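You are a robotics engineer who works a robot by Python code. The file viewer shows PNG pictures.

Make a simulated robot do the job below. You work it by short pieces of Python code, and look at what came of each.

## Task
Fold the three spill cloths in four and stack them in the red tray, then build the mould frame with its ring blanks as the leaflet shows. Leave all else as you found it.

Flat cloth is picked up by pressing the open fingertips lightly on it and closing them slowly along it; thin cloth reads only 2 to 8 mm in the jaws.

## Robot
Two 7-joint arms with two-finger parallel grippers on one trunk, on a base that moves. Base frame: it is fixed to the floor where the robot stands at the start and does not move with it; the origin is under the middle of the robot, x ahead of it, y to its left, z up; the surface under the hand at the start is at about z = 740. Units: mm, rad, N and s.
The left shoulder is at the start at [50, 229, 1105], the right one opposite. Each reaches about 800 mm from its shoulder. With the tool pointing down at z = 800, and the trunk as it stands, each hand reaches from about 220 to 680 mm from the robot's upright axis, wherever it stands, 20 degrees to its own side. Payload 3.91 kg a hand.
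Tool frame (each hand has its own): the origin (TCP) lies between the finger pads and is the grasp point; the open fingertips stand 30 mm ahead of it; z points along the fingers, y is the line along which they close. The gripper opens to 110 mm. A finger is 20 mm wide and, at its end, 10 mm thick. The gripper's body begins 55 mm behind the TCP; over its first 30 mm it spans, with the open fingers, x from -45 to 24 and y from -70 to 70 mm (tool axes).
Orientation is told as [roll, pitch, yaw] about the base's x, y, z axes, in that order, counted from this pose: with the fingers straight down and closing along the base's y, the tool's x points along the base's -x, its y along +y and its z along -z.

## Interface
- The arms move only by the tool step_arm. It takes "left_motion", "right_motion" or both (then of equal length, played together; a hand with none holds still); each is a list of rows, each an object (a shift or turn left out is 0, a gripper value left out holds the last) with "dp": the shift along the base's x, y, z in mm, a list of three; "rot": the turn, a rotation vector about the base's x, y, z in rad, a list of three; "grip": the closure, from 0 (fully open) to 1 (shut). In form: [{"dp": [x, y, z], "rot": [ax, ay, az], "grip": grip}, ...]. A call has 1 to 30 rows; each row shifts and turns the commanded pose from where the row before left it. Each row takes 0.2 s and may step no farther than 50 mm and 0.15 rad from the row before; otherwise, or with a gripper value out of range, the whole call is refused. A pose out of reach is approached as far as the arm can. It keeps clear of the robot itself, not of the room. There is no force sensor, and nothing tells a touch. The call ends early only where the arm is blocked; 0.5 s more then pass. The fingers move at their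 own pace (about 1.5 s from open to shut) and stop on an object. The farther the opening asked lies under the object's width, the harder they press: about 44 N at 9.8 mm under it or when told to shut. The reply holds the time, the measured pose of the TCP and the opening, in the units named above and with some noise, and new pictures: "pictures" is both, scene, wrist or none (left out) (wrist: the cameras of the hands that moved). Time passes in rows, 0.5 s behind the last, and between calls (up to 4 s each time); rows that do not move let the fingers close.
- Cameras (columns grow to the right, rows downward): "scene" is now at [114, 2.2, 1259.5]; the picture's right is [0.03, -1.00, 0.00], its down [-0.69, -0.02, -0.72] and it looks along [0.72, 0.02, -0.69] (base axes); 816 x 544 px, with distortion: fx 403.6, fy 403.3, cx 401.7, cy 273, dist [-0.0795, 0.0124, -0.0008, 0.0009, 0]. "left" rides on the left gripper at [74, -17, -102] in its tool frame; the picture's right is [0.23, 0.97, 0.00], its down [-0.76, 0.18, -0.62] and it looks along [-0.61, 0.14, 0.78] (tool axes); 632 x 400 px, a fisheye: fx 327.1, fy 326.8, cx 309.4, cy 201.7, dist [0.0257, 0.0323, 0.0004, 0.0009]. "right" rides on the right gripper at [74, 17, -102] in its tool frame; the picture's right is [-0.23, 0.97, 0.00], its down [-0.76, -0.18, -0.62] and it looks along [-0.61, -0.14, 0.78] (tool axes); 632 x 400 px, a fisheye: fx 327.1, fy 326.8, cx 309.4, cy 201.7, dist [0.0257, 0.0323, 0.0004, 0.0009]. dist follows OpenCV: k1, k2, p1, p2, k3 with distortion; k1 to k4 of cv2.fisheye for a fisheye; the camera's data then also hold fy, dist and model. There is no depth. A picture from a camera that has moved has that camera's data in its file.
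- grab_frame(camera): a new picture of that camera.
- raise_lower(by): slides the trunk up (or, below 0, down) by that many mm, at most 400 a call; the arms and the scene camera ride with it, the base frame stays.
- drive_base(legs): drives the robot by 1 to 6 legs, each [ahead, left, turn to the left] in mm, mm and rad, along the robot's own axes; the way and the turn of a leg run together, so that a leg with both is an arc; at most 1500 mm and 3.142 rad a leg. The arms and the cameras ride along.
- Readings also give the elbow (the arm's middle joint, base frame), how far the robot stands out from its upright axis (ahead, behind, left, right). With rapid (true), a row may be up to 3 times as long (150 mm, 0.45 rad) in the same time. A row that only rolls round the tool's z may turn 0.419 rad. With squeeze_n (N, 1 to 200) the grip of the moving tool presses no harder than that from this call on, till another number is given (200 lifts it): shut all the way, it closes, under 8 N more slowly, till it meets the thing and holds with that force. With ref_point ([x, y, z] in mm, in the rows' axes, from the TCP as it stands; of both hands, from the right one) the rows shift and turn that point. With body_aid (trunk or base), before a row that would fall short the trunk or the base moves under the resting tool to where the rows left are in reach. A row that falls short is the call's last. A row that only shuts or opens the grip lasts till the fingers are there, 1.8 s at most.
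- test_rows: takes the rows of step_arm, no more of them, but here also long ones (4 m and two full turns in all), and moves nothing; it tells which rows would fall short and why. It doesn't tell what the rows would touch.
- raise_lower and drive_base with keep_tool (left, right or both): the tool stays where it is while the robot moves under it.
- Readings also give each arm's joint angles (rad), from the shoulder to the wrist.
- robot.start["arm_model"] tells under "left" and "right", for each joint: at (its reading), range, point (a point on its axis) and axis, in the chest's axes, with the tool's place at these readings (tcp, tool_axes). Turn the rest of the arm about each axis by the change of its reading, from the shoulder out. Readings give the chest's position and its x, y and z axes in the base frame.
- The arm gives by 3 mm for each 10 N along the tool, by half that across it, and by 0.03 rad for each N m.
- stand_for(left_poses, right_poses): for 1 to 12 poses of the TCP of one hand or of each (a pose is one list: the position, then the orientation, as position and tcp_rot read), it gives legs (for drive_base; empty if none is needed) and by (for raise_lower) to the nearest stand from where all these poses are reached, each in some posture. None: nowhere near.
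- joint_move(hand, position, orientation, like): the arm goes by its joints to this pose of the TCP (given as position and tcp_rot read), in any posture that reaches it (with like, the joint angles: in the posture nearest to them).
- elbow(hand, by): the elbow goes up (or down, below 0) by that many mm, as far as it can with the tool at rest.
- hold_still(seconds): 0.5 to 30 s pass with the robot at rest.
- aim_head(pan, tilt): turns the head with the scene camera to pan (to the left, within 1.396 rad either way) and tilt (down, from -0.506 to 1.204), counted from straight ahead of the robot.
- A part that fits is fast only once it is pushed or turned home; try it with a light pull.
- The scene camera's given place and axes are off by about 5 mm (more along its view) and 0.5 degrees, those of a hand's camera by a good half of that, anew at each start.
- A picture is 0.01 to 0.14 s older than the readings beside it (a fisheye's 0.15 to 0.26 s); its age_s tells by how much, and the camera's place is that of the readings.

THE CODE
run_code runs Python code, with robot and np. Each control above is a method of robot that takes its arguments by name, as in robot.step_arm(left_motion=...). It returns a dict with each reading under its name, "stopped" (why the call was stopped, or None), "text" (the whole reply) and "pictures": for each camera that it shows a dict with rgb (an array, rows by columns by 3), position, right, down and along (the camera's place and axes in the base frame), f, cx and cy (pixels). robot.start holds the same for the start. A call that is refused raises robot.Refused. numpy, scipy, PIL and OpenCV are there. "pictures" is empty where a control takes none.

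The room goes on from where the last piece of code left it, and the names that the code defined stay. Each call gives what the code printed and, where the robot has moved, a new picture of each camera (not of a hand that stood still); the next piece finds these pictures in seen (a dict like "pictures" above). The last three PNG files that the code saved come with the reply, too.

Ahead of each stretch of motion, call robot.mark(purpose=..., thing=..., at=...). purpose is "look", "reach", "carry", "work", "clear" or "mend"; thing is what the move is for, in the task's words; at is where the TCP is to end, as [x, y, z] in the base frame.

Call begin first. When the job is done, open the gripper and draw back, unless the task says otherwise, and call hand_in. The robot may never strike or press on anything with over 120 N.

Request:
begin()

```text
The code runs in /workdir/runs/start0.
clock: 0.0
left_position: [367.6, 200.9, 1237.9]
left_tcp_rot: [-0.003, 0.0, 0.004]
left_opening: 110.0
left_joint angles: [2.41, 0.723, -1.634, 1.6, 2.257, -2.014, 1.023]
left_elbow: [215.1, 419.0, 1287.0]
right_position: [339.1, -90.0, 1201.6]
right_tcp_rot: [0.0, 0.007, 0.005]
right_opening: 110.0
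right_joint angles: [2.114, 0.476, -1.267, 1.707, -0.955, 1.998, -1.698]
right_elbow: [289.9, -354.0, 1256.8]
trunk travel left (down, up): [-325.0, 178.0]
robot x, y, heading: [3.4, 1.4, 0.001]
stands out: [410.0, 300.0, 480.0, 420.0]
chest position: [-0.1, -0.1, 1105.0]
chest axes: [[1.0, 0.0, 0.0], [0.0, 1.0, 0.0], [0.0, 0.0, 1.0]]
head pan, tilt: [0.024, 0.766]
at 0 s; pictures: scene, right, left
```

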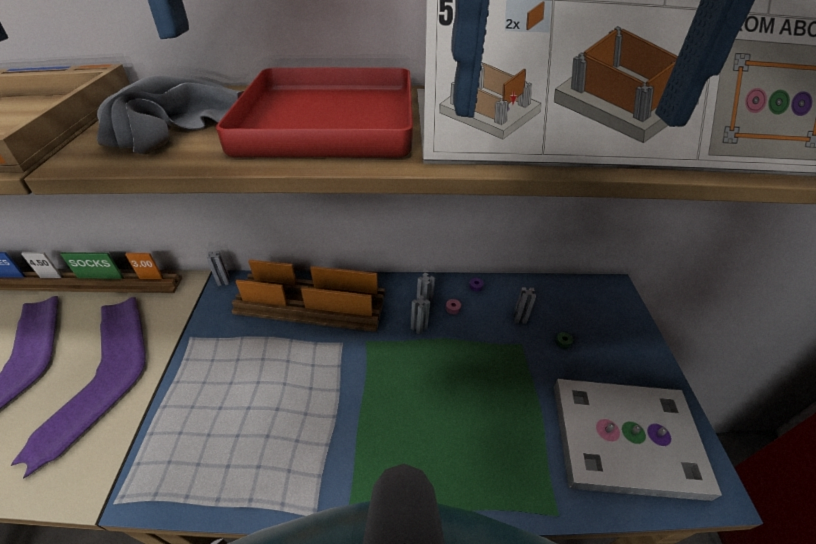

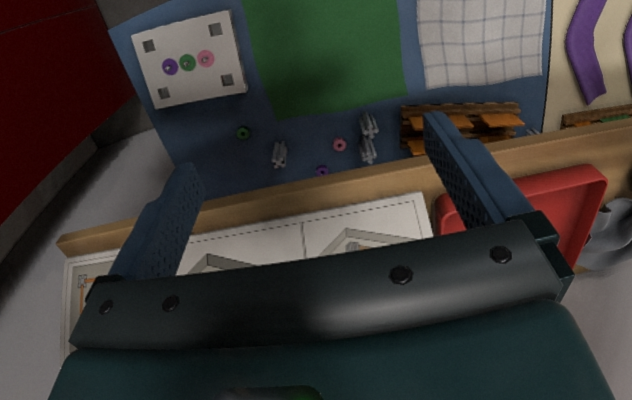

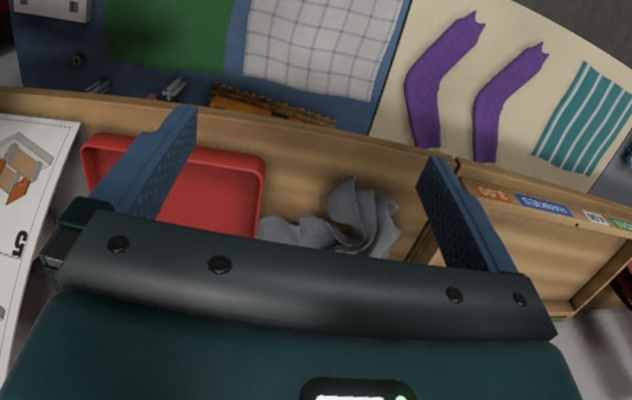

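```python
import numpy as np, cv2, os
from PIL import Image
S=robot.start
print(S.keys())
for k,v in S['pictures'].items():
    print(k,{a:b for a,b in v.items() if a!='rgb'})
print(S['arm_model'])
print(os.getcwd(), os.listdir('.'))
def save(img,name,box=None,s=2):
    im=Image.fromarray(np.asarray(img))
    if box: im=im.crop(box)
    im=im.resize((int(im.width*s),int(im.height*s)),Image.BICUBIC)
    im.save(name)
save(S['pictures']['scene']['rgb'],'a.png',s=2)
```

```text
dict_keys(['stopped', 'text', 'clock', 'left_position', 'left_tcp_rot', 'left_opening', 'left_joint angles', 'left_elbow', 'right_position', 'right_tcp_rot', 'right_opening', 'right_joint angles', 'right_elbow', 'trunk travel left (down, up)', 'robot x, y, heading', 'stands out', 'chest position', 'chest axes', 'head pan, tilt', 'pictures', 'arm_model'])
scene {'position': array([ 114. ,    2.2, 1259.5]), 'right': array([ 0.025 , -0.9997,  0.    ]), 'down': array([-0.6926, -0.0173, -0.7211]), 'along': array([ 0.7209,  0.0181, -0.6928]), 'f': 403.6, 'cx': 401.7, 'cy': 273.0, 'fy': 403.3, 'dist': array([-0.0795,  0.0124, -0.0008,  0.0009,  0.    ]), 'model': 'radial', 'age_s': 0.052}
right {'position': array([ 265.9,  -74.5, 1304.8]), 'right': array([2.229e-01, 9.749e-01, 4.000e-04]), 'down': array([ 0.7662, -0.1755,  0.6182]), 'along': array([ 0.6028, -0.1375, -0.786 ]), 'f': 327.1, 'cx': 309.4, 'cy': 201.7, 'fy': 326.8, 'dist': array([0.0257, 0.0323, 0.0004, 0.0009]), 'model': 'fisheye', 'age_s': 0.242}
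left {'position': array([ 293.5,  183.7, 1340.3]), 'right': array([-0.2303,  0.9732, -0.0026]), 'down': array([0.76  , 0.1815, 0.624 ]), 'along': array([ 0.6077,  0.1418, -0.7815]), 'f': 327.1, 'cx': 309.4, 'cy': 201.7, 'fy': 326.8, 'dist': array([0.0257, 0.0323, 0.0004, 0.0009]), 'model': 'fisheye', 'age_s': 0.194}
{'left': {'at': [2.40943, 0.72222, -1.6338, 1.59977, 2.25706, -2.01463, 1.02224], 'range': [[-1.15192, 2.96706], [-0.40143, 2.56563], [-2.56563, 2.56563], [0.03491, 2.51327], [-2.86234, 2.86234], [-2.00713, 2.00713], [-3.00197, 3.00197]], 'point': [[50.0, 164.6, 0.0], [50.0, 229.0, 0.0], [96.6, 290.5, 51.9], [215.2, 419.0, 182.0], [271.0, 358.1, 234.9], [367.5, 201.5, 323.0], [367.5, 201.3, 268.0]], 'axis': [[0.0, -1.0, 0.0], [-0.7437, 0.0, 0.6685], [-0.5015, -0.6611, -0.558], [0.7144, 0.0473, -0.6981], [-0.4732, 0.7677, -0.4322], [-0.8515, -0.5244, 0.0009], [-0.0009, 0.003, 1.0]], 'slides': [False, False, False, False, False, False, False], 'tcp': [367.7, 200.9, 133.0], 'tool_axes': [[-1.0, -0.0034, -0.0009], [-0.0034, 1.0, -0.003], [0.0009, -0.003, -1.0]]}, 'right': {'at': [2.11359, 0.4763, -1.26763, 1.70711, -0.9547, 1.99858, -1.6989], 'range': [[-1.15192, 2.96706], [-0.40143, 2.56563], [-2.56563, 2.56563], [0.03491, 2.51327], [-2.86234, 2.86234], [-2.00713, 2.00713], [-3.00197, 3.00197]], 'point': [[50.0, -164.6, 0.0], [50.0, -229.0, 0.0], [120.8, -271.6, 42.7], [290.3, -354.2, 152.0], [317.0, -274.3, 202.2], [340.5, -90.1, 286.8], [340.1, -90.1, 231.8]], 'axis': [[0.0, -1.0, 0.0], [0.5166, 0.0, -0.8562], [0.761, -0.4584, 0.4591], [-0.6102, -0.2654, 0.7465], [0.1149, 0.9026, 0.4148], [-0.9924, 0.1233, 0.0068], [-0.0067, 0.0008, -1.0]], 'slides': [False, False, False, False, False, False, False], 'tcp': [339.2, -90.0, 96.8], 'tool_axes': [[-1.0, -0.0045, 0.0067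], [-0.0045, 1.0, 0.0008], [-0.0067, 0.0008, -1.0]]}}
/workdir/runs/start0 ['now.json', '.link', '.new', '.mark', '.shown', 'printed.txt', 'pics']
at 0 s; pictures: a.png
```

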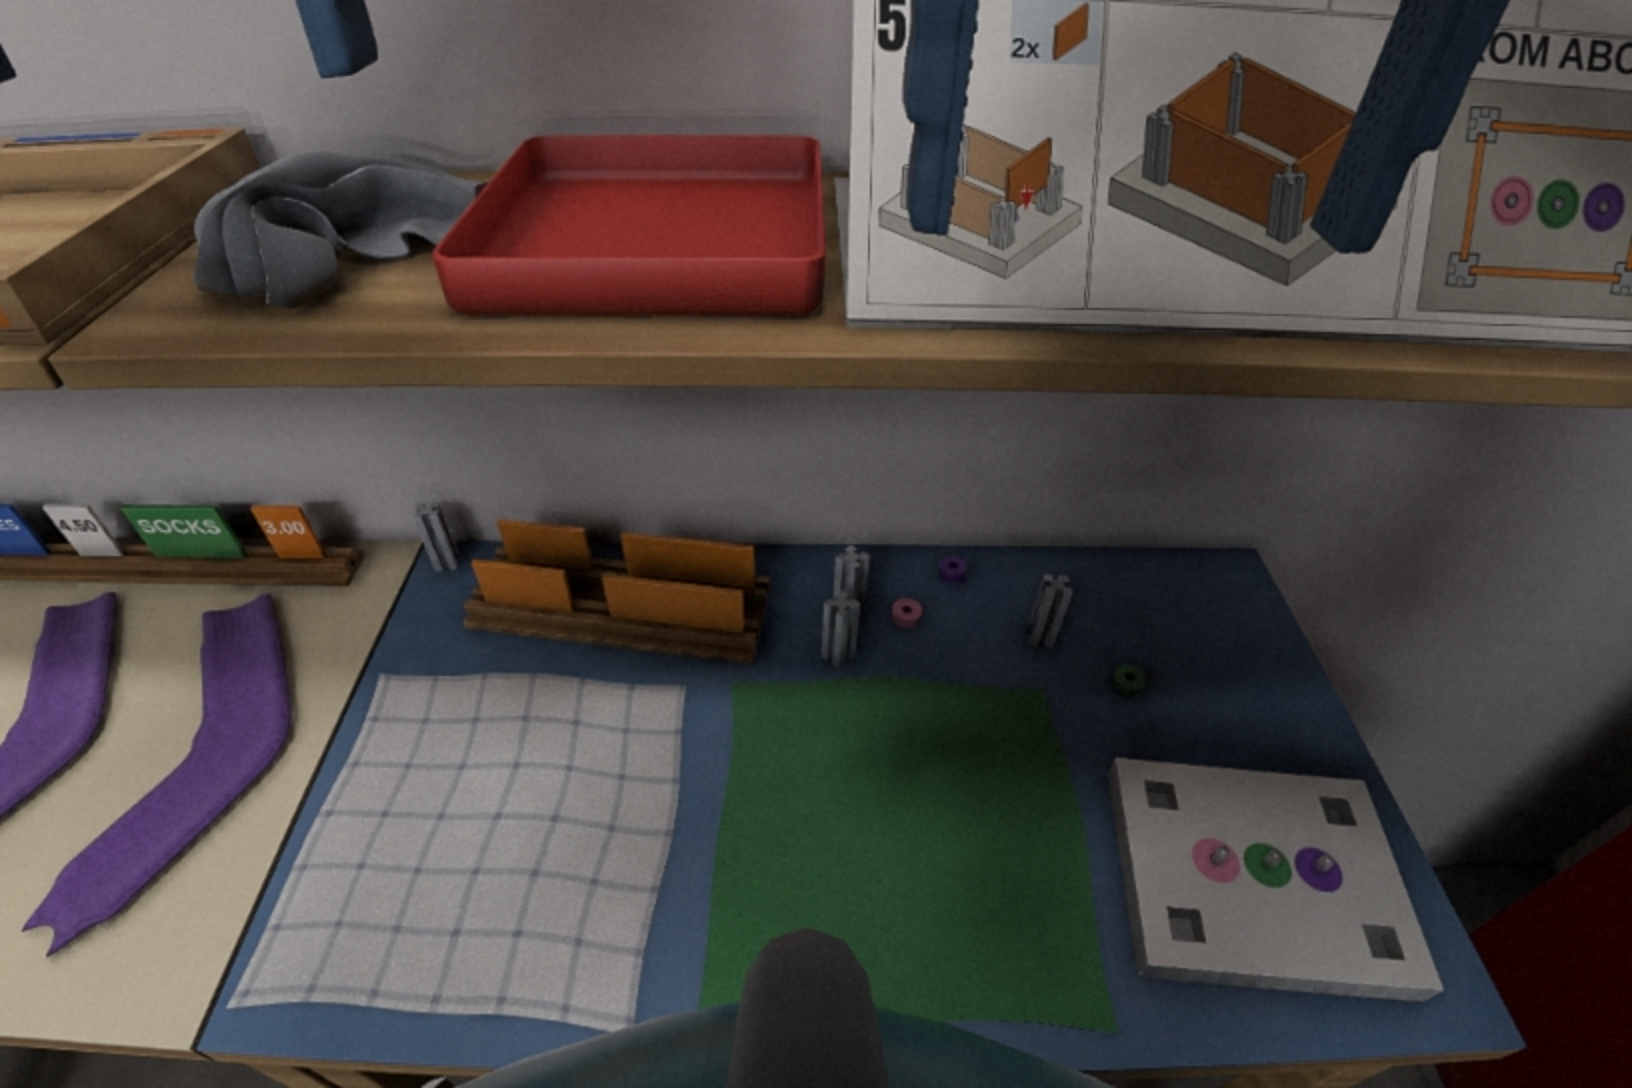

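```python
from scipy.spatial.transform import Rotation as Rot
def camR(c): return np.stack([c['right'],c['down'],c['along']],1)
def K(c): return np.array([[c['f'],0,c['cx']],[0,c['fy'],c['cy']],[0,0,1.]])
def ray(c,uv):
    uv=np.array(uv,float).reshape(-1,1,2)
    if c['model']=='fisheye': n=cv2.fisheye.undistortPoints(uv,K(c),np.array(c['dist'],float))
    else: n=cv2.undistortPointsIter(uv,K(c),np.array(c['dist'],float),None,None,(3,50,1e-9))
    n=n.reshape(-1,2); d=np.c_[n,np.ones(len(n))]@camR(c).T
    return d/np.linalg.norm(d,axis=1,keepdims=True)
def onz(c,uv,z):
    d=ray(c,uv); p=np.array(c['position'],float)
    r=p+d*((z-p[2])/d[:,2])[:,None]
    return r[0] if len(r)==1 else r
def proj(c,P):
    P=np.array(P,float).reshape(-1,3); q=(P-c['position'])@camR(c)
    if c['model']=='fisheye':
        r=np.hypot(q[:,0],q[:,1]); th=np.arctan2(r,q[:,2]); k=c['dist']
        td=th*(1+k[0]*th**2+k[1]*th**4+k[2]*th**6+k[3]*th**8)
        s=td/np.maximum(r,1e-9)
        u=np.c_[c['f']*q[:,0]*s+c['cx'],c['fy']*q[:,1]*s+c['cy']]
    else:
        x=q[:,0]/q[:,2]; y=q[:,1]/q[:,2]; k=c['dist']; r2=x*x+y*y
        g=1+k[0]*r2+k[1]*r2*r2+k[4]*r2**3
        xd=x*g+2*k[2]*x*y+k[3]*(r2+2*x*x); yd=y*g+k[2]*(r2+2*y*y)+2*k[3]*x*y
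        u=np.c_[c['f']*xd+c['cx'],c['fy']*yd+c['cy']]
    return u[0] if len(u)==1 else u
def tri(obs):
    A=np.zeros((3,3));b=np.zeros(3);L=[]
    for c,uv in obs:
        d=ray(c,uv)[0];M=np.eye(3)-np.outer(d,d);A+=M;b+=M@c['position'];L.append((M,c['position']))
    p=np.linalg.solve(A,b)
    return p,[round(float(np.linalg.norm(M@(p-o))),1) for M,o in L]
np.set_printoptions(precision=1,suppress=True,linewidth=150)
P0=S['pictures']
robot.mark(purpose='look',thing='leaflet',at=[339,-90,1202])
r=robot.aim_head(pan=-0.55,tilt=0.15)
print(r['text'])
c1=r['pictures']['scene']
save(c1['rgb'],'a.png',s=2)
```

```text
clock: 1.4
left_position: [367.6, 200.9, 1237.9]
left_tcp_rot: [-0.003, -0.002, 0.004]
left_opening: 110.0
left_joint angles: [2.41, 0.723, -1.634, 1.6, 2.257, -2.014, 1.023]
left_elbow: [215.1, 419.0, 1287.0]
right_position: [339.1, -90.0, 1201.6]
right_tcp_rot: [0.0, 0.007, 0.005]
right_opening: 110.0
right_joint angles: [2.114, 0.476, -1.267, 1.707, -0.955, 1.998, -1.698]
right_elbow: [289.9, -354.0, 1256.8]
trunk travel left (down, up): [-325.0, 178.0]
robot x, y, heading: [3.4, 1.4, 0.001]
stands out: [410.0, 300.0, 480.0, 420.0]
chest position: [-0.1, -0.1, 1105.0]
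chest axes: [[1.0, 0.0, 0.0], [0.0, 1.0, 0.0], [0.0, 0.0, 1.0]]
head pan, tilt: [-0.55, 0.152]
at 1 s; pictures: scene, a.png
```

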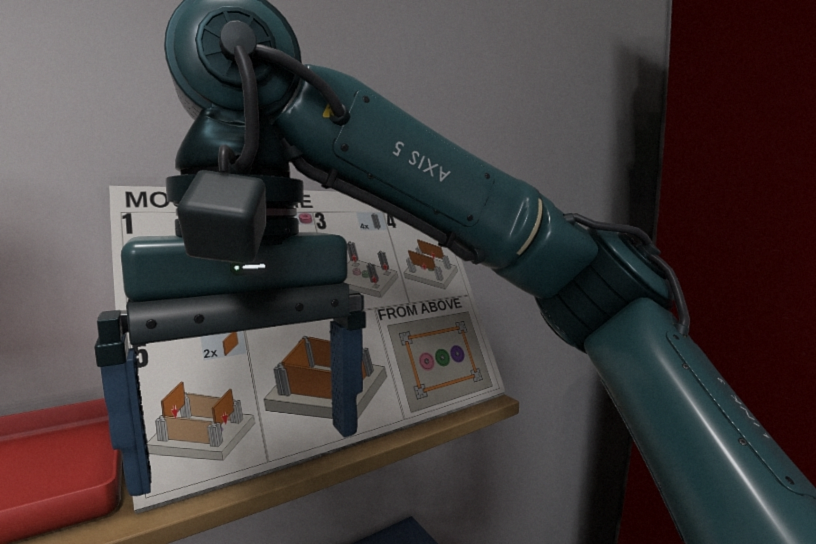

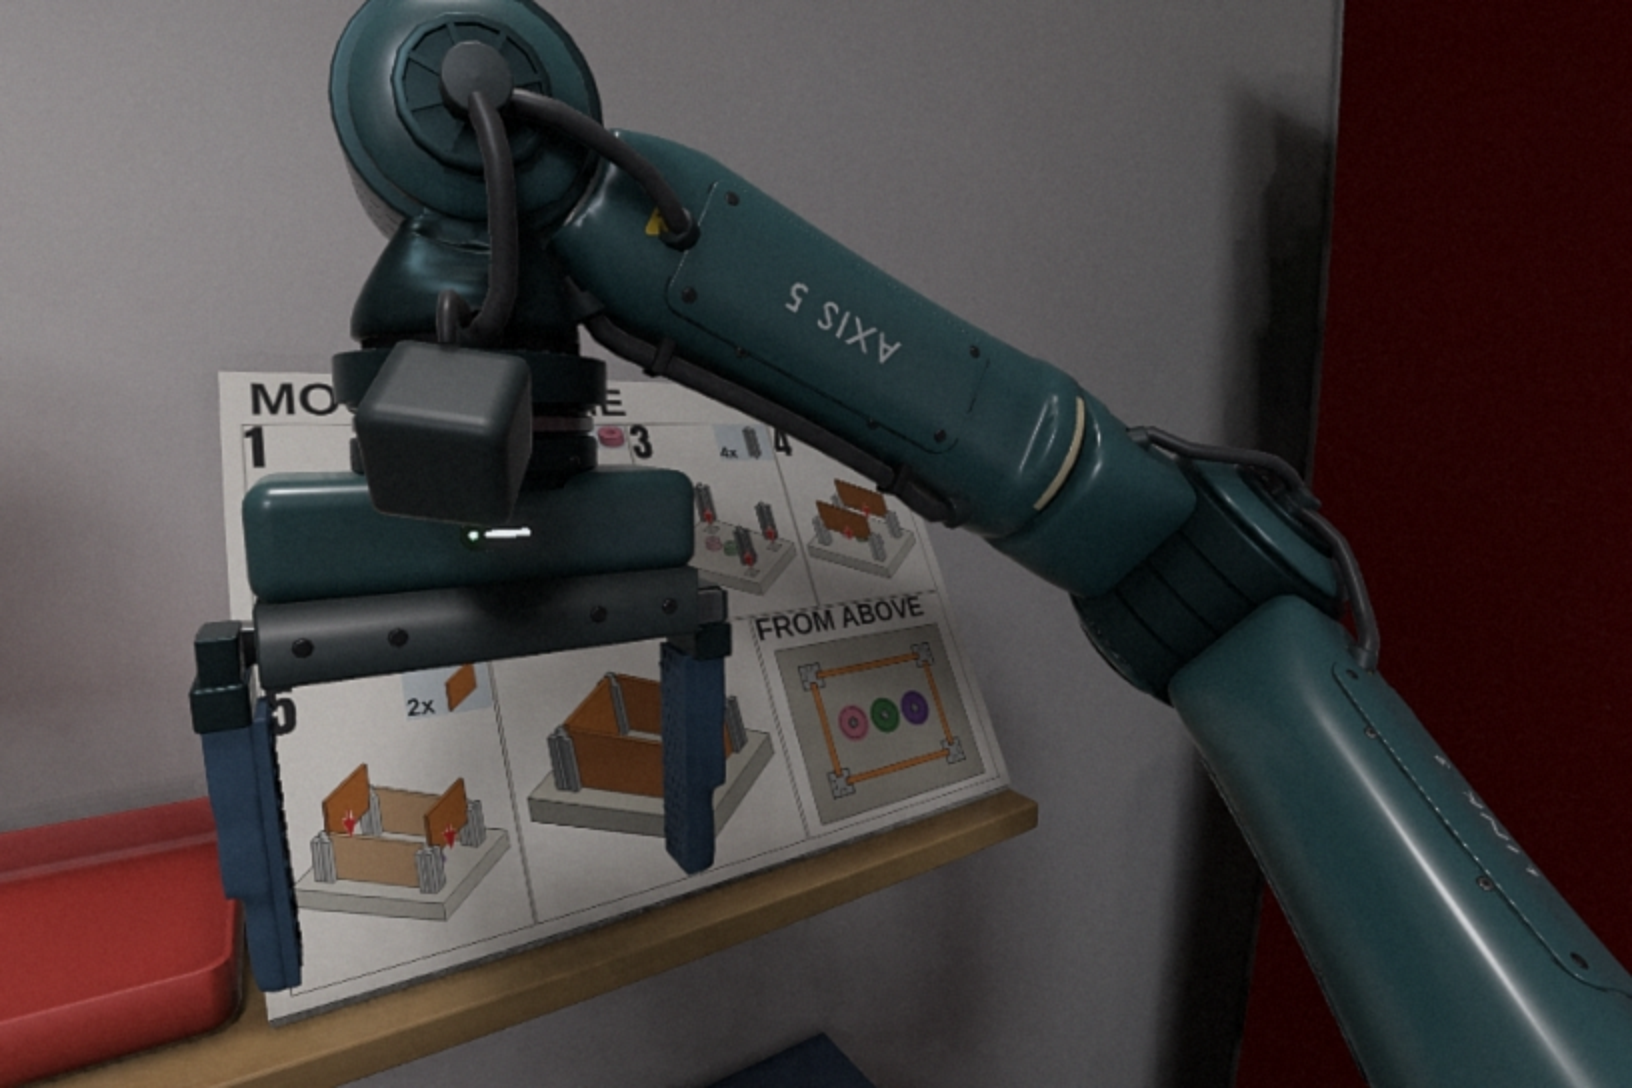

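```python
def bright(img,g=0.7): return (255*(np.asarray(img)/255.)**g).astype(np.uint8)
save(bright(P0['right']['rgb']),'a.png',s=2.5)
save(bright(P0['left']['rgb']),'b.png',s=2.5)
```

```text
at 1 s; pictures: a.png, b.png
```

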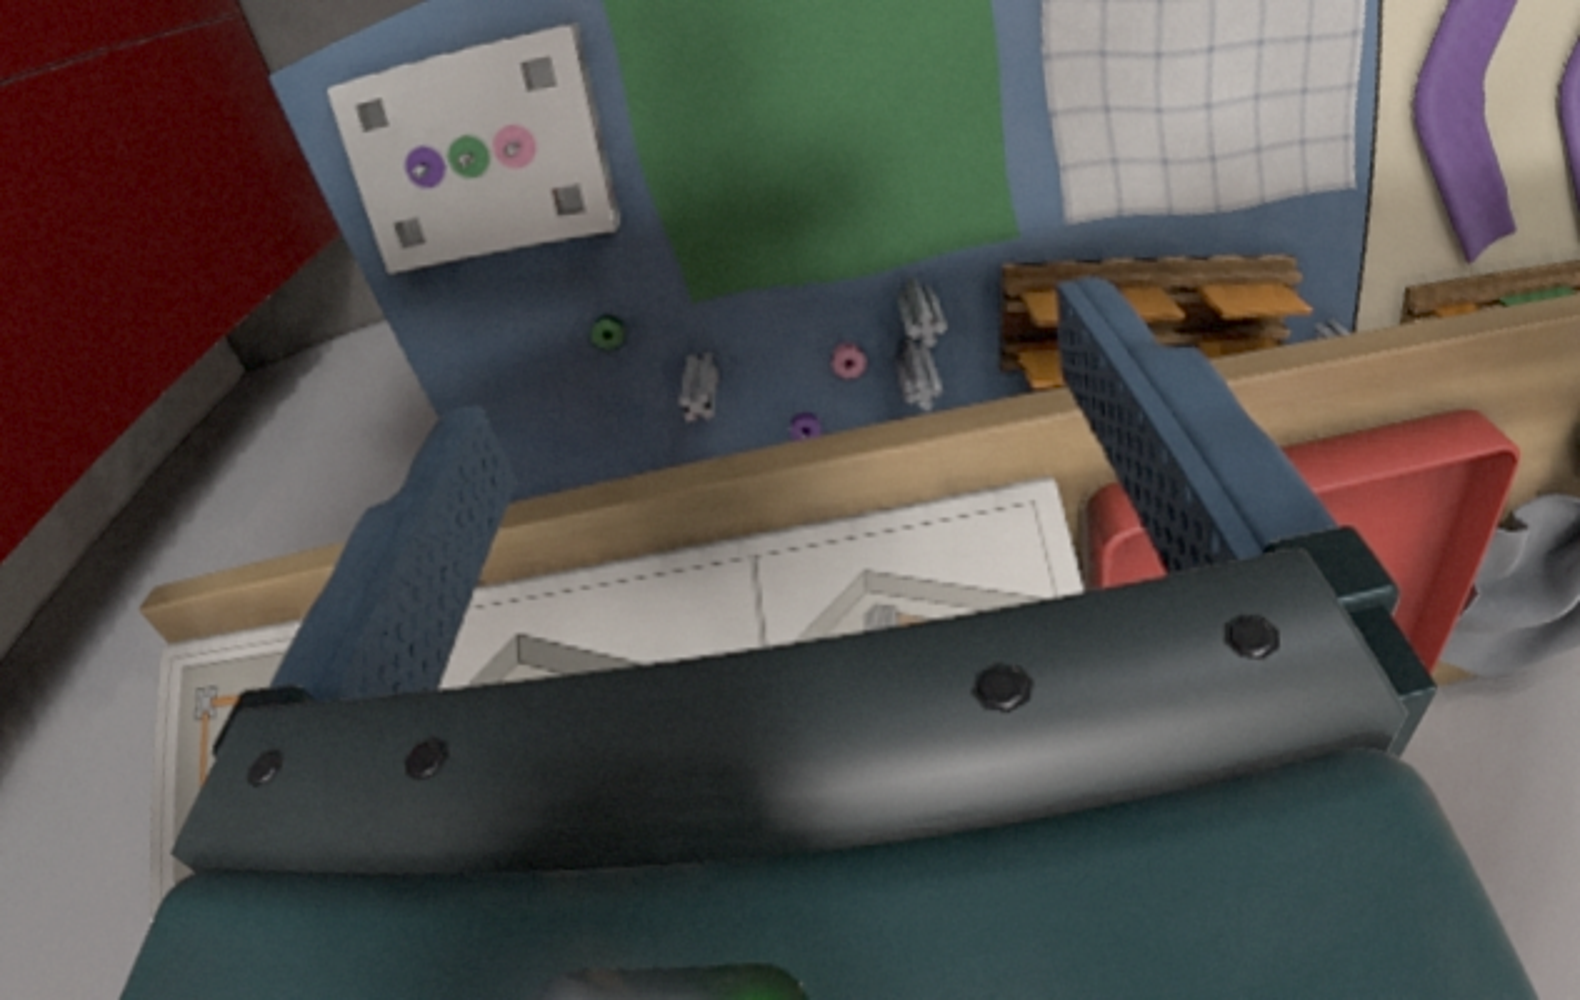

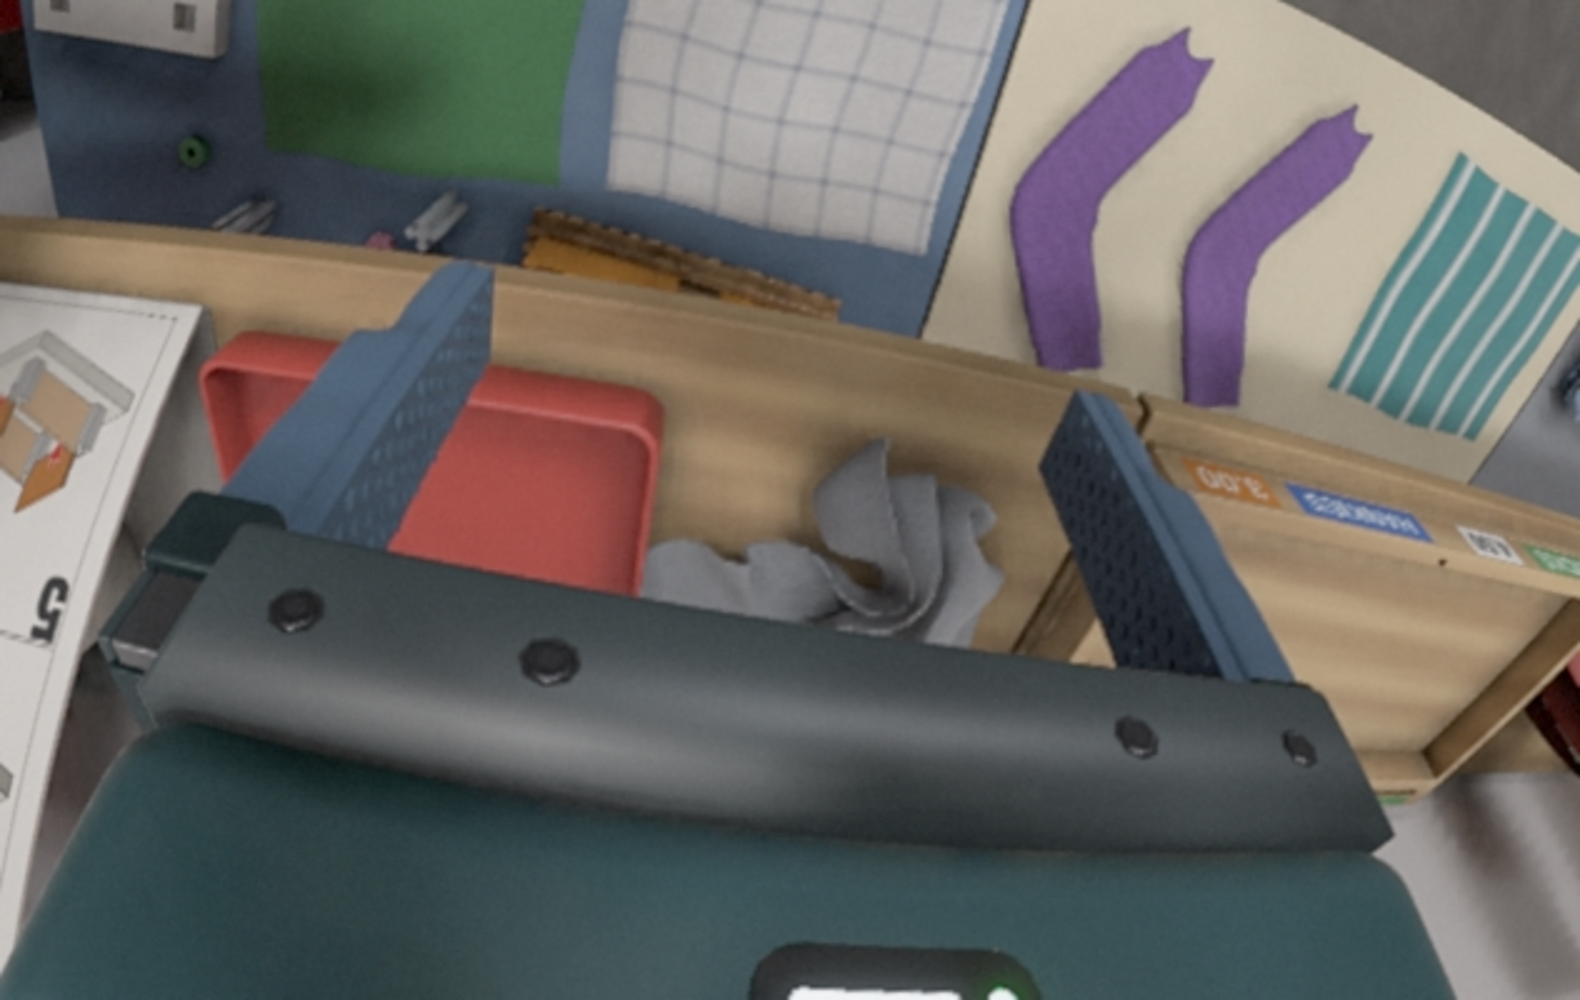

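```python
def U(u,v,s,o=(0,0)): return ((u+.5)/s-.5+o[0],(v+.5)/s-.5+o[1])
sc,rc,lc=P0['scene'],P0['right'],P0['left']
pts={
'green FL':[(sc,U(733,684,2)),(rc,U(1019,235,2.5)),(lc,U(558,186,2.5))],
'green FR':[(sc,U(1045,688,2)),(rc,U(692,301,2.5)),(lc,U(268,150,2.5))],
'white FR':[(sc,U(686,686,2)),(rc,U(1066,223,2.5)),(lc,U(608,187,2.5))],
'white FL':[(sc,U(379,675,2)),(rc,U(1355,187,2.5)),(lc,U(925,255,2.5))],
'green ring':[(sc,U(1130,677,2)),(rc,U(607,334,2.5)),(lc,U(191,152,2.5))],
'pink ring':[(sc,U(907,609,2)),(rc,U(849,363,2.5))],
'purple ring':[(sc,U(954,566,2)),(rc,U(806,430,2.5))],
'table NR':[(sc,U(1524,1047,2)),(rc,U(271,76,2.5))],
'plate FL':[(sc,U(1115,758,2)),(rc,U(614,232,2.5)),(lc,U(215,57,2.5))],
'plate FR':[(sc,U(1365,780,2)),(rc,U(390,272,2.5)),(lc,U(36,30,2.5))],
'plate NR':[(sc,U(1442,991,2)),(rc,U(329,90,2.5))],
'plate NL':[(sc,U(1143,967,2)),(rc,U(573,27,2.5))],
'shelf joint top':[(sc,U(47,358,2)),(lc,U(1145,400,2.5))],
'leaflet BL':[(sc,U(847,320,2)),(lc,U(201,307,2.5)),(rc,U(1055,479,2.5)),(c1,U(270,1020,2))],
'tray NL rim':[(sc,U(437,256,2)),(lc,U(655,435,2.5)),(rc,U(1515,455,2.5))],
'tray NR rim':[(sc,U(822,256,2)),(lc,U(206,372,2.5)),(rc,U(1105,545,2.5))],
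'shelf R top':[(c1,U(1037,803,2)),(rc,U(141,608,2.5))],
}
for k,o in pts.items(): print(k,*tri(o))
for n,uv in dict(wNL=(229,1006),wNR=(633,1030),wFL=(379,675),wFR=(686,686),gFL=(733,684),gFR=(1045,688),gNR=(1116,1030),gNL=(700,1008),tNL=(197,1047),tNR=(1524,1047),tFL=(420,543),tFR=(1256,548)).items():
    print(n,onz(sc,U(*uv,2),740))
```

```text
green FL [497.6  63.1 736.2] [5.3, 4.8, 1.9]
green FR [ 501.1 -186.8  734. ] [5.6, 5.2, 1.9]
white FR [493.  100.5 736.5] [5.2, 5.1, 0.2]
white FL [489.4 348.8 743.7] [5.6, 5.1, 0.5]
green ring [ 505.8 -255.1  745.2] [6.7, 5.1, 2.3]
pink ring [577.3 -79.9 739. ] [5.4, 5.4]
purple ring [ 631.8 -126.   738.1] [5.0, 5.0]
table NR [ 236.4 -444.5  721.9] [5.7, 5.7]
plate FL [ 425.1 -220.7  754.2] [6.6, 5.4, 1.3]
plate FR [ 406.4 -398.2  757. ] [5.8, 4.4, 2.9]
plate NR [ 264.3 -390.2  744.5] [5.3, 5.3]
plate NL [ 282.7 -207.2  741.7] [5.8, 5.8]
shelf joint top [ 409.2  355.7 1085.4] [1.4, 1.4]
leaflet BL [ 449.5  -11.  1082.3] [2.4, 0.4, 4.1, 3.8]
tray NL rim [ 459.1  177.7 1104.4] [2.6, 2.7, 2.4]
tray NR rim [ 466.1    0.6 1102. ] [2.8, 0.2, 2.7]
shelf R top [ 420.7 -403.8 1093.7] [1.5, 1.5]
wNL [241.5 355.8 740. ]
wNR [244.1 105.5 740. ]
wFL [494.6 358.1 740. ]
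wFR [493. 105. 740.]
gFL [496.   67.9 740. ]
gFR [ 497.5 -179.   740. ]
gNR [ 249.4 -177.2  740. ]
gNL [257.8  67.6 740. ]
tNL [217.6 364.3 740. ]
tNR [ 234.1 -423.1  740. ]
tFL [650. 381. 740.]
tFR [ 662.9 -413.2  740. ]
at 1 s; pictures: none, as the robot has not moved
```

```python
R0=np.diag([-1.,1,-1])
def RPY(r=0,p=0,y=0): return Rot.from_euler('xyz',[r,p,y]).as_matrix()@R0
def toRPY(R): return Rot.from_matrix(R@R0.T).as_euler('xyz')
def rv(v): return Rot.from_rotvec(v).as_matrix()
D=np.pi/180
def ORI(yaw=0,fwd=0,side=0):
    # yaw about z first, then lean: fwd>0 fingers point to +x, side>0 fingers point to +y (degrees)
    return rv([side*D,-fwd*D,0])@rv([0,0,yaw*D])@R0
AM=S['arm_model']
def fk(h,q):
    m=AM[h]; R=np.eye(3); t=np.zeros(3); pts=[]; ax=[]
    for i in range(7):
        a=np.array(m['axis'][i]);a=a/np.linalg.norm(a);p=np.array(m['point'][i])
        pts.append(R@p+t); ax.append(R@a)
        Ri=rv(a*(q[i]-m['at'][i])); t=R@(p-Ri@p)+t; R=R@Ri
    return R@np.array(m['tcp'])+t, R@np.array(m['tool_axes']).T, np.array(pts), np.array(ax)
def ik(h,p,R,q0,chest,ez=None,n=60):
    q=np.array(q0,float); rg=np.array(AM[h]['range'])
    for it in range(n):
        pp,RR,pts,ax=fk(h,q)
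        e=np.r_[(p-chest-pp)/300,Rot.from_matrix(R@RR.T).as_rotvec()]
        J=np.r_[np.cross(ax,pp-pts).T/300,ax.T]
        if ez is not None:
            Je=np.zeros(7); Je[:3]=np.cross(ax[:3],pts[3]-pts[:3])[:,2]/300
            J=np.r_[J,Je[None]*.3]; e=np.r_[e,.3*(ez-chest[2]-pts[3][2])/300]
        dq=J.T@np.linalg.solve(J@J.T+1e-4*np.eye(len(e)),e)
        q=np.clip(q+dq*min(1,.2/(np.abs(dq).max()+1e-9)),rg[:,0],rg[:,1])
        if np.abs(dq).max()<1e-4: break
    pp,RR,pts,ax=fk(h,q)
    return q,np.linalg.norm(p-chest-pp),pts+chest
last=S
CMD={h:dict(p=np.array(S[h+'_position'],float),R=RPY(*S[h+'_tcp_rot']),g=0.) for h in('left','right')}
from scipy.interpolate import CubicSpline, PchipInterpolator
def G(mm): return float(np.clip(1-mm/110,0,1))
def path(h,wps,n,ease=True,times=None,start=None):
    # wps: list of (p,R,grip) ; returns n poses on a smooth curve through them
    c=start or CMD[h]; P=[c['p']];Rs=[c['R']];g=[c['g']]
    for w in wps:
        P.append(np.array(w[0],float) if w[0] is not None else P[-1]); Rs.append(w[1] if len(w)>1 and w[1] is not None else Rs[-1]); g.append(w[2] if len(w)>2 and w[2] is not None else g[-1])
    P=np.array(P); V=np.array([Rot.from_matrix(R@Rs[0].T).as_rotvec() for R in Rs])
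    if times is None:
        d=[max(np.linalg.norm(P[i+1]-P[i])/45,Rot.from_matrix(Rs[i+1]@Rs[i].T).magnitude()/.135,1e-2) for i in range(len(P)-1)]
        t=np.r_[0,np.cumsum(d)]
    else: t=np.r_[0,times]
    t=t/t[-1]
    f=PchipInterpolator(t,np.c_[P,V,g])
    s=np.arange(1,n+1)/n
    if ease:
        a=min(.25,2.5/n); vm=1/(1-a)
        s=np.where(s<a,vm*s*s/(2*a),np.where(s>1-a,1-vm*(1-s)**2/(2*a),vm*(s-a/2)))
    X=f(np.clip(s,0,1))
    return [(x[:3],rv(x[3:6])@Rs[0],float(np.clip(x[6],0,1))) for x in X]
def rows_of(h,poses,start=None):
    c=start or CMD[h];p,R,g=c['p'],c['R'],c['g'];out=[]
    for P_,R_,g_ in poses:
        row={'dp':[round(float(x),3) for x in P_-p],'rot':[round(float(x),5) for x in Rot.from_matrix(R_@R.T).as_rotvec()]}
        if abs(g_-g)>1e-6: row['grip']=round(g_,4)
        out.append(row);p,R,g=P_,R_,g_
    return out
def okrows(rows): return all(np.linalg.norm(r['dp'])<=49.5 and np.linalg.norm(r['rot'])<=.148 for r in rows)
def plan(L=None,Rr=None,n=None,times=None,vmax=49.5,ease=True):
    W={h:w for h,w in(('left',L),('right',Rr)) if w}
    for k in ([n] if n else range(1,90)):
        PP={h:path(h,w,k,ease,times) for h,w in W.items()}
        RR={h:rows_of(h,PP[h]) for h in W}
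        if n or all(okrows(r) and max(np.linalg.norm(x['dp']) for x in r)<=vmax for r in RR.values()): break
    return PP
def test(PP):
    n=len(next(iter(PP.values())))
    if n>30:
        idx=np.unique(np.round(np.linspace(0,n-1,30)).astype(int)); PP={h:[v[i] for i in idx] for h,v in PP.items()}
    r=robot.test_rows(**{h+'_motion':rows_of(h,v) for h,v in PP.items()}); print(n,'rows:',r['text']); return r
def status(r,hs=('left','right')):
    for h in hs:
        p=np.array(r[h+'_position']); R=RPY(*r[h+'_tcp_rot'])
        print(h,'p',p,'err',p-CMD[h]['p'],'rerr(deg)',Rot.from_matrix(R@CMD[h]['R'].T).as_rotvec()/D,'open',r[h+'_opening'],'elbow',r[h+'_elbow'],'q',r[h+'_joint angles'])
    print('chest',r['chest position'],'stopped',r['stopped'],'t',r['clock'])
LOG=[]
def run(PP,quiet=False,**kw):
    global last
    n=len(next(iter(PP.values())))
    for i in range(0,n,30):
        sub={h:v[i:i+30] for h,v in PP.items()}
        r=robot.step_arm(**{h+'_motion':rows_of(h,v) for h,v in sub.items()},**kw); last=r
        for h,v in sub.items(): CMD[h]=dict(p=v[-1][0].copy(),R=v[-1][1].copy(),g=v[-1][2])
        LOG.append({k:v for k,v in r.items() if k!='pictures'})
        if r['stopped']:
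            print('STOPPED',r['text']); status(r,PP.keys()); raise RuntimeError('stopped')
    if not quiet: status(r,PP.keys())
    return r
def predict(PP,every=3):
    ch=np.array(last['chest position'],float)
    for h,v in PP.items():
        q=np.array(last[h+'_joint angles'])
        for i,(p,R,g) in enumerate(v):
            q,e,pts=ik(h,p,R,q,ch)
            if i%every==0 or i==len(v)-1: print(h,i,p,'e%.0f'%e,'elb',pts[3],'wr',pts[5],np.round(q,2).tolist())
for yl,yr in((-90,90),(-90,-90),(90,90)):
    PP=plan(L=[([310,190,1100],ORI(yl*.3),G(60)),([330,100,900],ORI(yl*.8,15),G(35)),([480,55,800],ORI(yl),G(35))],
        Rr=[([300,-130,1080],ORI(yr*.3),G(60)),([330,-160,900],ORI(yr*.8,15),G(35)),([480,-165,800],ORI(yr),G(35))])
    test(PP)
    if yl==-90 and yr==90: predict(PP)
```

```text
17 rows: right hand would fall short: row 14, 15, 16, 17 (row 14: joint 3, 7 at its end (1 is at the shoulder); short by 19.0 mm and 0.035 rad; another posture of the arm reaches the last pose; with body_aid the robot looks for a place from which the rows are in reach)
left 0 [ 363.1  200.9 1230. ] e0 elb [ 213.8  423.6 1283.1] wr [ 363.1  201.5 1420. ] [2.4, 0.74, -1.63, 1.64, 2.26, -2.0, 1.02]
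left 3 [ 315.4  194.2 1133.6] e0 elb [ 205.5  461.5 1239.9] wr [ 315.5  194.5 1323.6] [2.29, 0.91, -1.6, 2.07, 2.23, -1.81, 0.88]
left 6 [ 312.1  169.4 1031.5] e0 elb [ 232.   458.6 1207.7] wr [ 300.   166.1 1221.1] [2.09, 0.9, -1.67, 2.31, 1.96, -1.59, 0.67]
left 9 [322.4 119.9 938.6] e0 elb [ 289.1  411.3 1182.7] wr [ 278.5  116.8 1123.4] [1.9, 0.69, -1.82, 2.41, 1.49, -1.41, 0.6]
left 12 [362.3  82.  860. ] e0 elb [ 324.4  369.7 1141.4] wr [ 321.7   84.8 1045.6] [1.73, 0.53, -1.95, 2.2, 1.28, -1.26, 0.33]
left 15 [470.6  56.8 804. ] e0 elb [ 349.   312.7 1100.4] wr [467.   57.4 993.9] [1.58, 0.33, -1.94, 1.55, 1.57, -1.2, -0.34]
left 16 [480.  55. 800.] e0 elb [ 350.9  305.2 1095.6] wr [480.   55.1 990. ] [1.56, 0.31, -1.93, 1.48, 1.6, -1.21, -0.41]
right 0 [ 335.9  -92.6 1194.6] e0 elb [ 290.5 -358.7 1252.7] wr [ 337.2  -92.6 1384.6] [2.1, 0.49, -1.26, 1.74, -0.96, 1.99, -1.71]
right 3 [ 303.4 -122.4 1109.2] e0 elb [ 288.1 -405.2 1198.5] wr [ 304.  -122.3 1299.2] [1.92, 0.66, -1.23, 2.1, -1.03, 1.88, -1.92]
right 6 [ 303.3 -142.8 1019.5] e0 elb [ 281.6 -432.7 1142. ] wr [ 290.9 -139.7 1209.1] [1.7, 0.78, -1.28, 2.33, -1.3, 1.79, -2.29]
right 9 [ 318.6 -156.3  937.7] e0 elb [ 265.7 -452.5 1096.6] wr [ 275.  -153.  1122.6] [1.52, 0.87, -1.44, 2.47, -1.75, 1.68, -2.66]
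right 12 [ 362.7 -162.6  862.5] e0 elb [ 265.9 -452.  1119.2] wr [ 321.7 -165.2 1048.1] [1.67, 0.86, -1.9, 2.3, -1.92, 1.31, -3.0]
right 15 [ 470.6 -165.   804.4] e0 elb [ 314.  -392.1 1119.7] wr [ 466.9 -165.5  994.3] [1.66, 0.61, -2.05, 1.68, -1.56, 1.13, -3.0]
right 16 [ 480. -165.  800.] e0 elb [ 316.  -389.5 1104.7] wr [ 480. -165.  990.] [1.6, 0.6, -1.98, 1.62, -1.57, 1.18, -3.0]
17 rows: every row is in reach
17 rows: right hand would fall short: row 14, 15, 16, 17 (row 14: joint 3, 7 at its end (1 is at the shoulder); short by 19.0 mm and 0.035 rad; another posture of the arm reaches the last pose; with body_aid the robot looks for a place from which the rows are in reach)
at 1 s; pictures: scene
```

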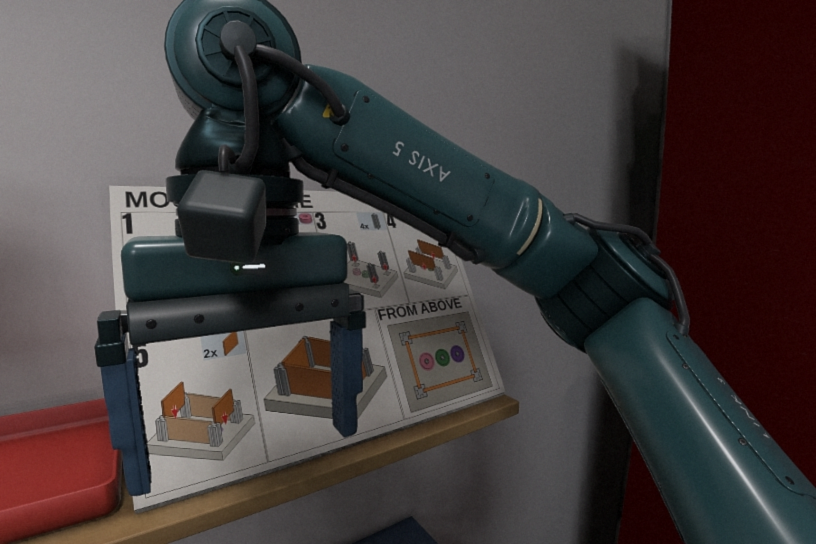

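```python
def onplane(c,uv,axis,val):
    d=ray(c,uv)[0];p=np.array(c['position'],float);return p+d*(val-p[axis])/d[axis]
for uv in((100,388),(800,390),(1500,405)): print('shelf low edge',onplane(sc,U(*uv,2),0,412))
for uv in((100,357),(800,357),(1500,370)): print('shelf top edge',onplane(sc,U(*uv,2),0,412), onz(sc,U(*uv,2),1085))
def sync(r):
    global last
    last=r
    for h in('left','right'):
        CMD[h]['p']=np.array(r[h+'_position'],float); CMD[h]['R']=RPY(*r[h+'_tcp_rot'])
robot.mark(purpose='reach',thing='green spill cloth',at=[270,0,1202])
r=robot.drive_base(legs=[[-70,85,0]]); sync(r)
print(r['text']); c2=r['pictures']['scene']; print({a:b for a,b in c2.items() if a!='rgb'})
```

```text
shelf low edge [ 412.   339.5 1067.7]
shelf low edge [ 412.    11.4 1067. ]
shelf low edge [ 412.  -302.9 1068.5]
shelf top edge [ 412.   329.1 1084.2] [ 410.7  327.7 1085. ]
shelf top edge [ 412.    11.3 1083.3] [ 409.1   11.2 1085. ]
shelf top edge [ 412.  -292.1 1086.3] [ 414.2 -294.3 1085. ]
clock: 3.1
left_position: [295.4, 284.7, 1238.1]
left_tcp_rot: [-0.003, -0.002, 0.004]
left_opening: 110.0
left_joint angles: [2.41, 0.723, -1.634, 1.6, 2.257, -2.014, 1.023]
left_elbow: [143.0, 502.9, 1286.8]
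right_position: [267.0, -6.0, 1201.9]
right_tcp_rot: [0.0, 0.007, 0.005]
right_opening: 110.0
right_joint angles: [2.114, 0.476, -1.267, 1.707, -0.955, 1.998, -1.698]
right_elbow: [218.1, -269.8, 1256.9]
trunk travel left (down, up): [-325.0, 178.0]
robot x, y, heading: [-70.3, 80.5, -0.004]
stands out: [410.0, 300.0, 480.0, 420.0]
chest position: [-72.1, 83.9, 1105.0]
chest axes: [[1.0, 0.0001, 0.0002], [-0.0001, 1.0, -0.0002], [-0.0002, 0.0002, 1.0]]
head pan, tilt: [-0.55, 0.152]
{'position': array([  39.1,   33.7, 1316.9]), 'right': array([-0.5, -0.9,  0. ]), 'down': array([-0.1,  0.1, -1. ]), 'along': array([ 0.8, -0.5, -0.2]), 'f': 403.6, 'cx': 401.7, 'cy': 273.0, 'fy': 403.3, 'dist': array([-0.1,  0. , -0. ,  0. ,  0. ]), 'model': 'radial', 'age_s': 0.047}
at 3 s; pictures: scene, right, left
```

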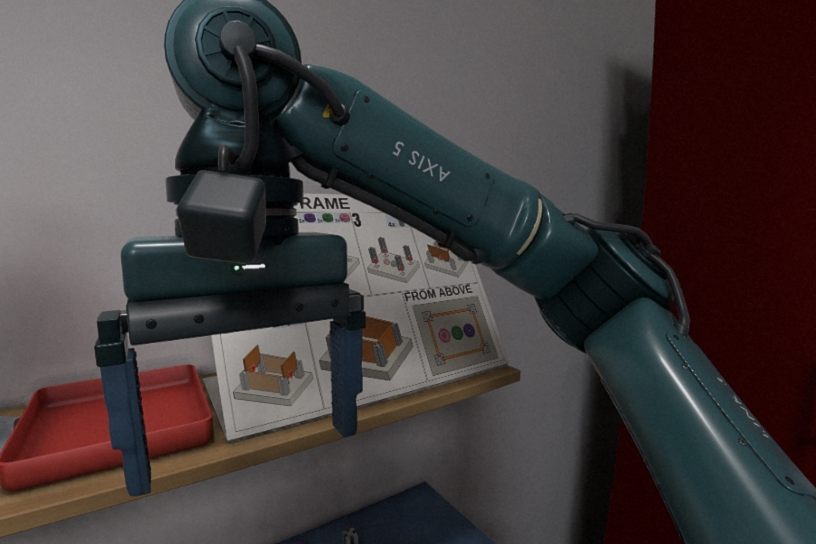

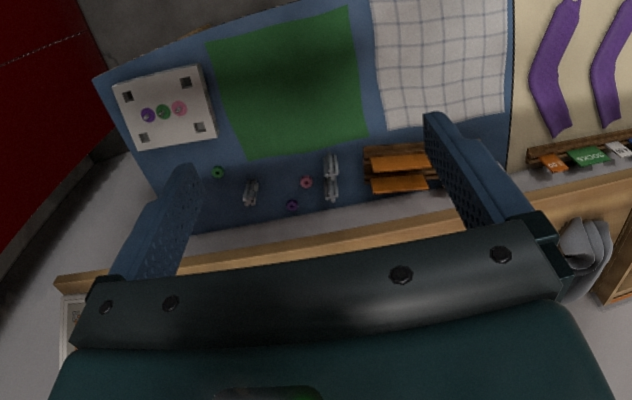

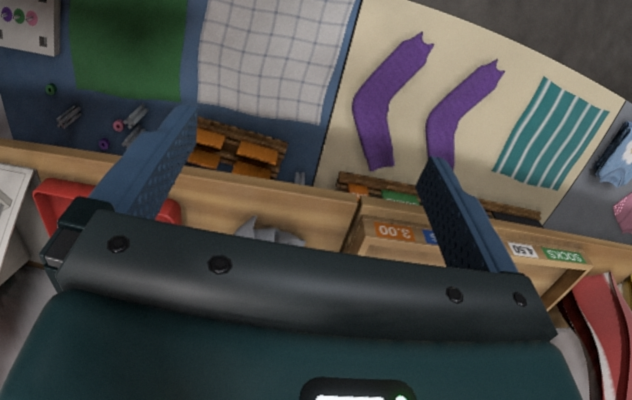

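```python
P1={k:seen[k] for k in seen}
print(onz(sc,U(840,660,2),740),onz(sc,U(851,600,2),740),onz(sc,U(1043,643,2),740),onz(sc,U(444,569,2),740))
PP=plan(L=[([290,230,1090],ORI(-25),G(80)),([330,120,910],ORI(-70,10),G(45)),([430,58,830],ORI(-90,10),G(34))],
        Rr=[([270,-60,1070],ORI(-25),G(80)),([325,-135,905],ORI(-70,10),G(45)),([430,-168,830],ORI(-90,10),G(34))],vmax=42)
test(PP); predict(PP)
PPx={h:list(v) for h,v in PP.items()}
for h,y in(('left',55),('right',-168)):
    PPx[h]=PPx[h][::3]+[PPx[h][-1],(np.array([485,y,768.]),ORI(-90),0),(np.array([440,y,830.]),ORI(-90,15),0),(np.array([370,y,860.]),ORI(-90,25),0),(np.array([300,y,830.]),ORI(-90,30),0),(np.array([245,y,775.]),ORI(-90,35),0)]
test(PPx)
```

```text
[522.3 -16.8 740. ] [588.4 -26.8 740. ] [ 543.6 -185.9  740. ] [616.3 345.3 740. ]
17 rows: every row is in reach
left 0 [ 294.6  282.2 1230. ] e0 elb [ 144.   504.9 1284.1] wr [ 294.3  282.8 1420. ] [2.4, 0.73, -1.63, 1.63, 2.25, -2.0, 1.02]
left 3 [ 290.2  248.3 1132.7] e0 elb [ 165.7  512.7 1251. ] wr [ 290.1  248.6 1322.7] [2.24, 0.76, -1.64, 1.91, 2.16, -1.77, 0.89]
left 6 [ 293.   203.9 1039.3] e0 elb [ 203.8  491.3 1221.8] wr [ 287.9  202.8 1229.3] [2.06, 0.68, -1.69, 2.05, 1.96, -1.57, 0.71]
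left 9 [310.4 155.3 961. ] e0 elb [ 243.1  448.3 1193.5] wr [ 285.4  153.9 1149.4] [1.91, 0.51, -1.77, 2.06, 1.68, -1.41, 0.53]
left 12 [344.4 105.2 889.5] e0 elb [ 273.7  393.1 1155.9] wr [ 310.9  105.5 1076.5] [1.76, 0.32, -1.87, 1.88, 1.49, -1.29, 0.25]
left 15 [423.   61.5 834.1] e0 elb [ 288.   329.5 1112.2] wr [ 389.8   61.7 1021.2] [1.61, 0.11, -1.9, 1.41, 1.49, -1.21, -0.22]
left 16 [430.  58. 830.] e0 elb [ 288.4  323.2 1108.2] wr [ 397.1   58.1 1017.1] [1.6, 0.09, -1.9, 1.37, 1.49, -1.21, -0.26]
right 0 [ 267.    -9.  1194.4] e0 elb [ 217.9 -275.  1253.5] wr [ 268.4   -8.9 1384.4] [2.1, 0.49, -1.28, 1.73, -0.96, 1.99, -1.68]
right 3 [ 268.6  -45.4 1104.5] e0 elb [ 206.4 -327.2 1210.5] wr [ 269.3  -45.4 1294.5] [1.99, 0.69, -1.39, 2.01, -1.07, 1.82, -1.42]
right 6 [ 275.9  -81.5 1021.4] e0 elb [ 184.3 -367.8 1170.8] wr [ 270.   -82.4 1211.3] [1.87, 0.86, -1.52, 2.18, -1.28, 1.67, -1.16]
right 9 [ 298.9 -112.9  953.3] e0 elb [ 161.9 -393.2 1138.5] wr [ 274.  -114.1 1141.7] [1.76, 0.99, -1.64, 2.25, -1.56, 1.53, -0.9]
right 12 [ 339.2 -142.5  888.1] e0 elb [ 155.2 -400.2 1110.8] wr [ 305.8 -142.3 1075.1] [1.62, 1.03, -1.74, 2.14, -1.78, 1.38, -0.71]
right 15 [ 422.6 -166.2  834.1] e0 elb [ 185.  -376.1 1088.6] wr [ 389.4 -166.  1021.2] [1.51, 0.9, -1.75, 1.76, -1.79, 1.24, -0.68]
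right 16 [ 430. -168.  830.] e0 elb [ 188.3 -373.  1086.6] wr [ 397.1 -168.  1017.1] [1.5, 0.89, -1.75, 1.72, -1.79, 1.23, -0.69]
12 rows: right hand would fall short: row 12 (row 12: joint 4, 5 at its end (1 is at the shoulder); short by 23.0 mm and 0.035 rad; another posture of the arm reaches the last pose; with body_aid the robot looks for a place from which the rows are in reach)
at 3 s; pictures: scene
```

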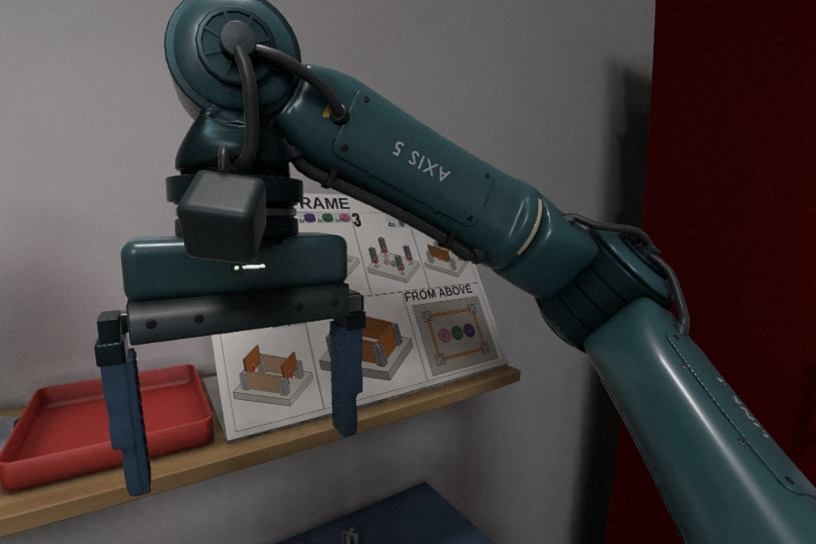

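```python
PP=plan(L=[([288,230,1090],ORI(-25),G(80)),([320,120,910],ORI(-70,8),G(45)),([395,58,812],ORI(-90,10),G(34))],
        Rr=[([268,-60,1070],ORI(-25),G(80)),([320,-135,905],ORI(-70,8),G(45)),([395,-166,812],ORI(-90,10),G(34))],vmax=42)
test(PP)
robot.mark(purpose='reach',thing='green spill cloth',at=[395,-166,812])
r=run(PP)
cL=robot.grab_frame(camera='scene')['pictures']['scene']
save(bright(cL['rgb'],.85),'a.png',box=(170,170,540,450),s=4.4)
```

```text
16 rows: every row is in reach
left p [394.9  58.1 811.5] err [-0.1  0.1 -0.5] rerr(deg) [0.3 0.1 0.2] open 34.2 elbow [288.1, 323.9, 1114.1] q [1.628, 0.096, -1.986, 1.497, 1.478, -1.147, -0.122]
right p [ 395.3 -166.   811.6] err [ 0.3  0.  -0.4] rerr(deg) [-0.   0.2  0.1] open 33.8 elbow [183.9, -377.1, 1115.0] q [1.667, 0.904, -2.039, 1.847, -1.778, 1.08, -0.565]
chest [-72.2, 83.9, 1104.5] stopped None t 7.0
at 7 s; pictures: scene, right, left, a.png
```

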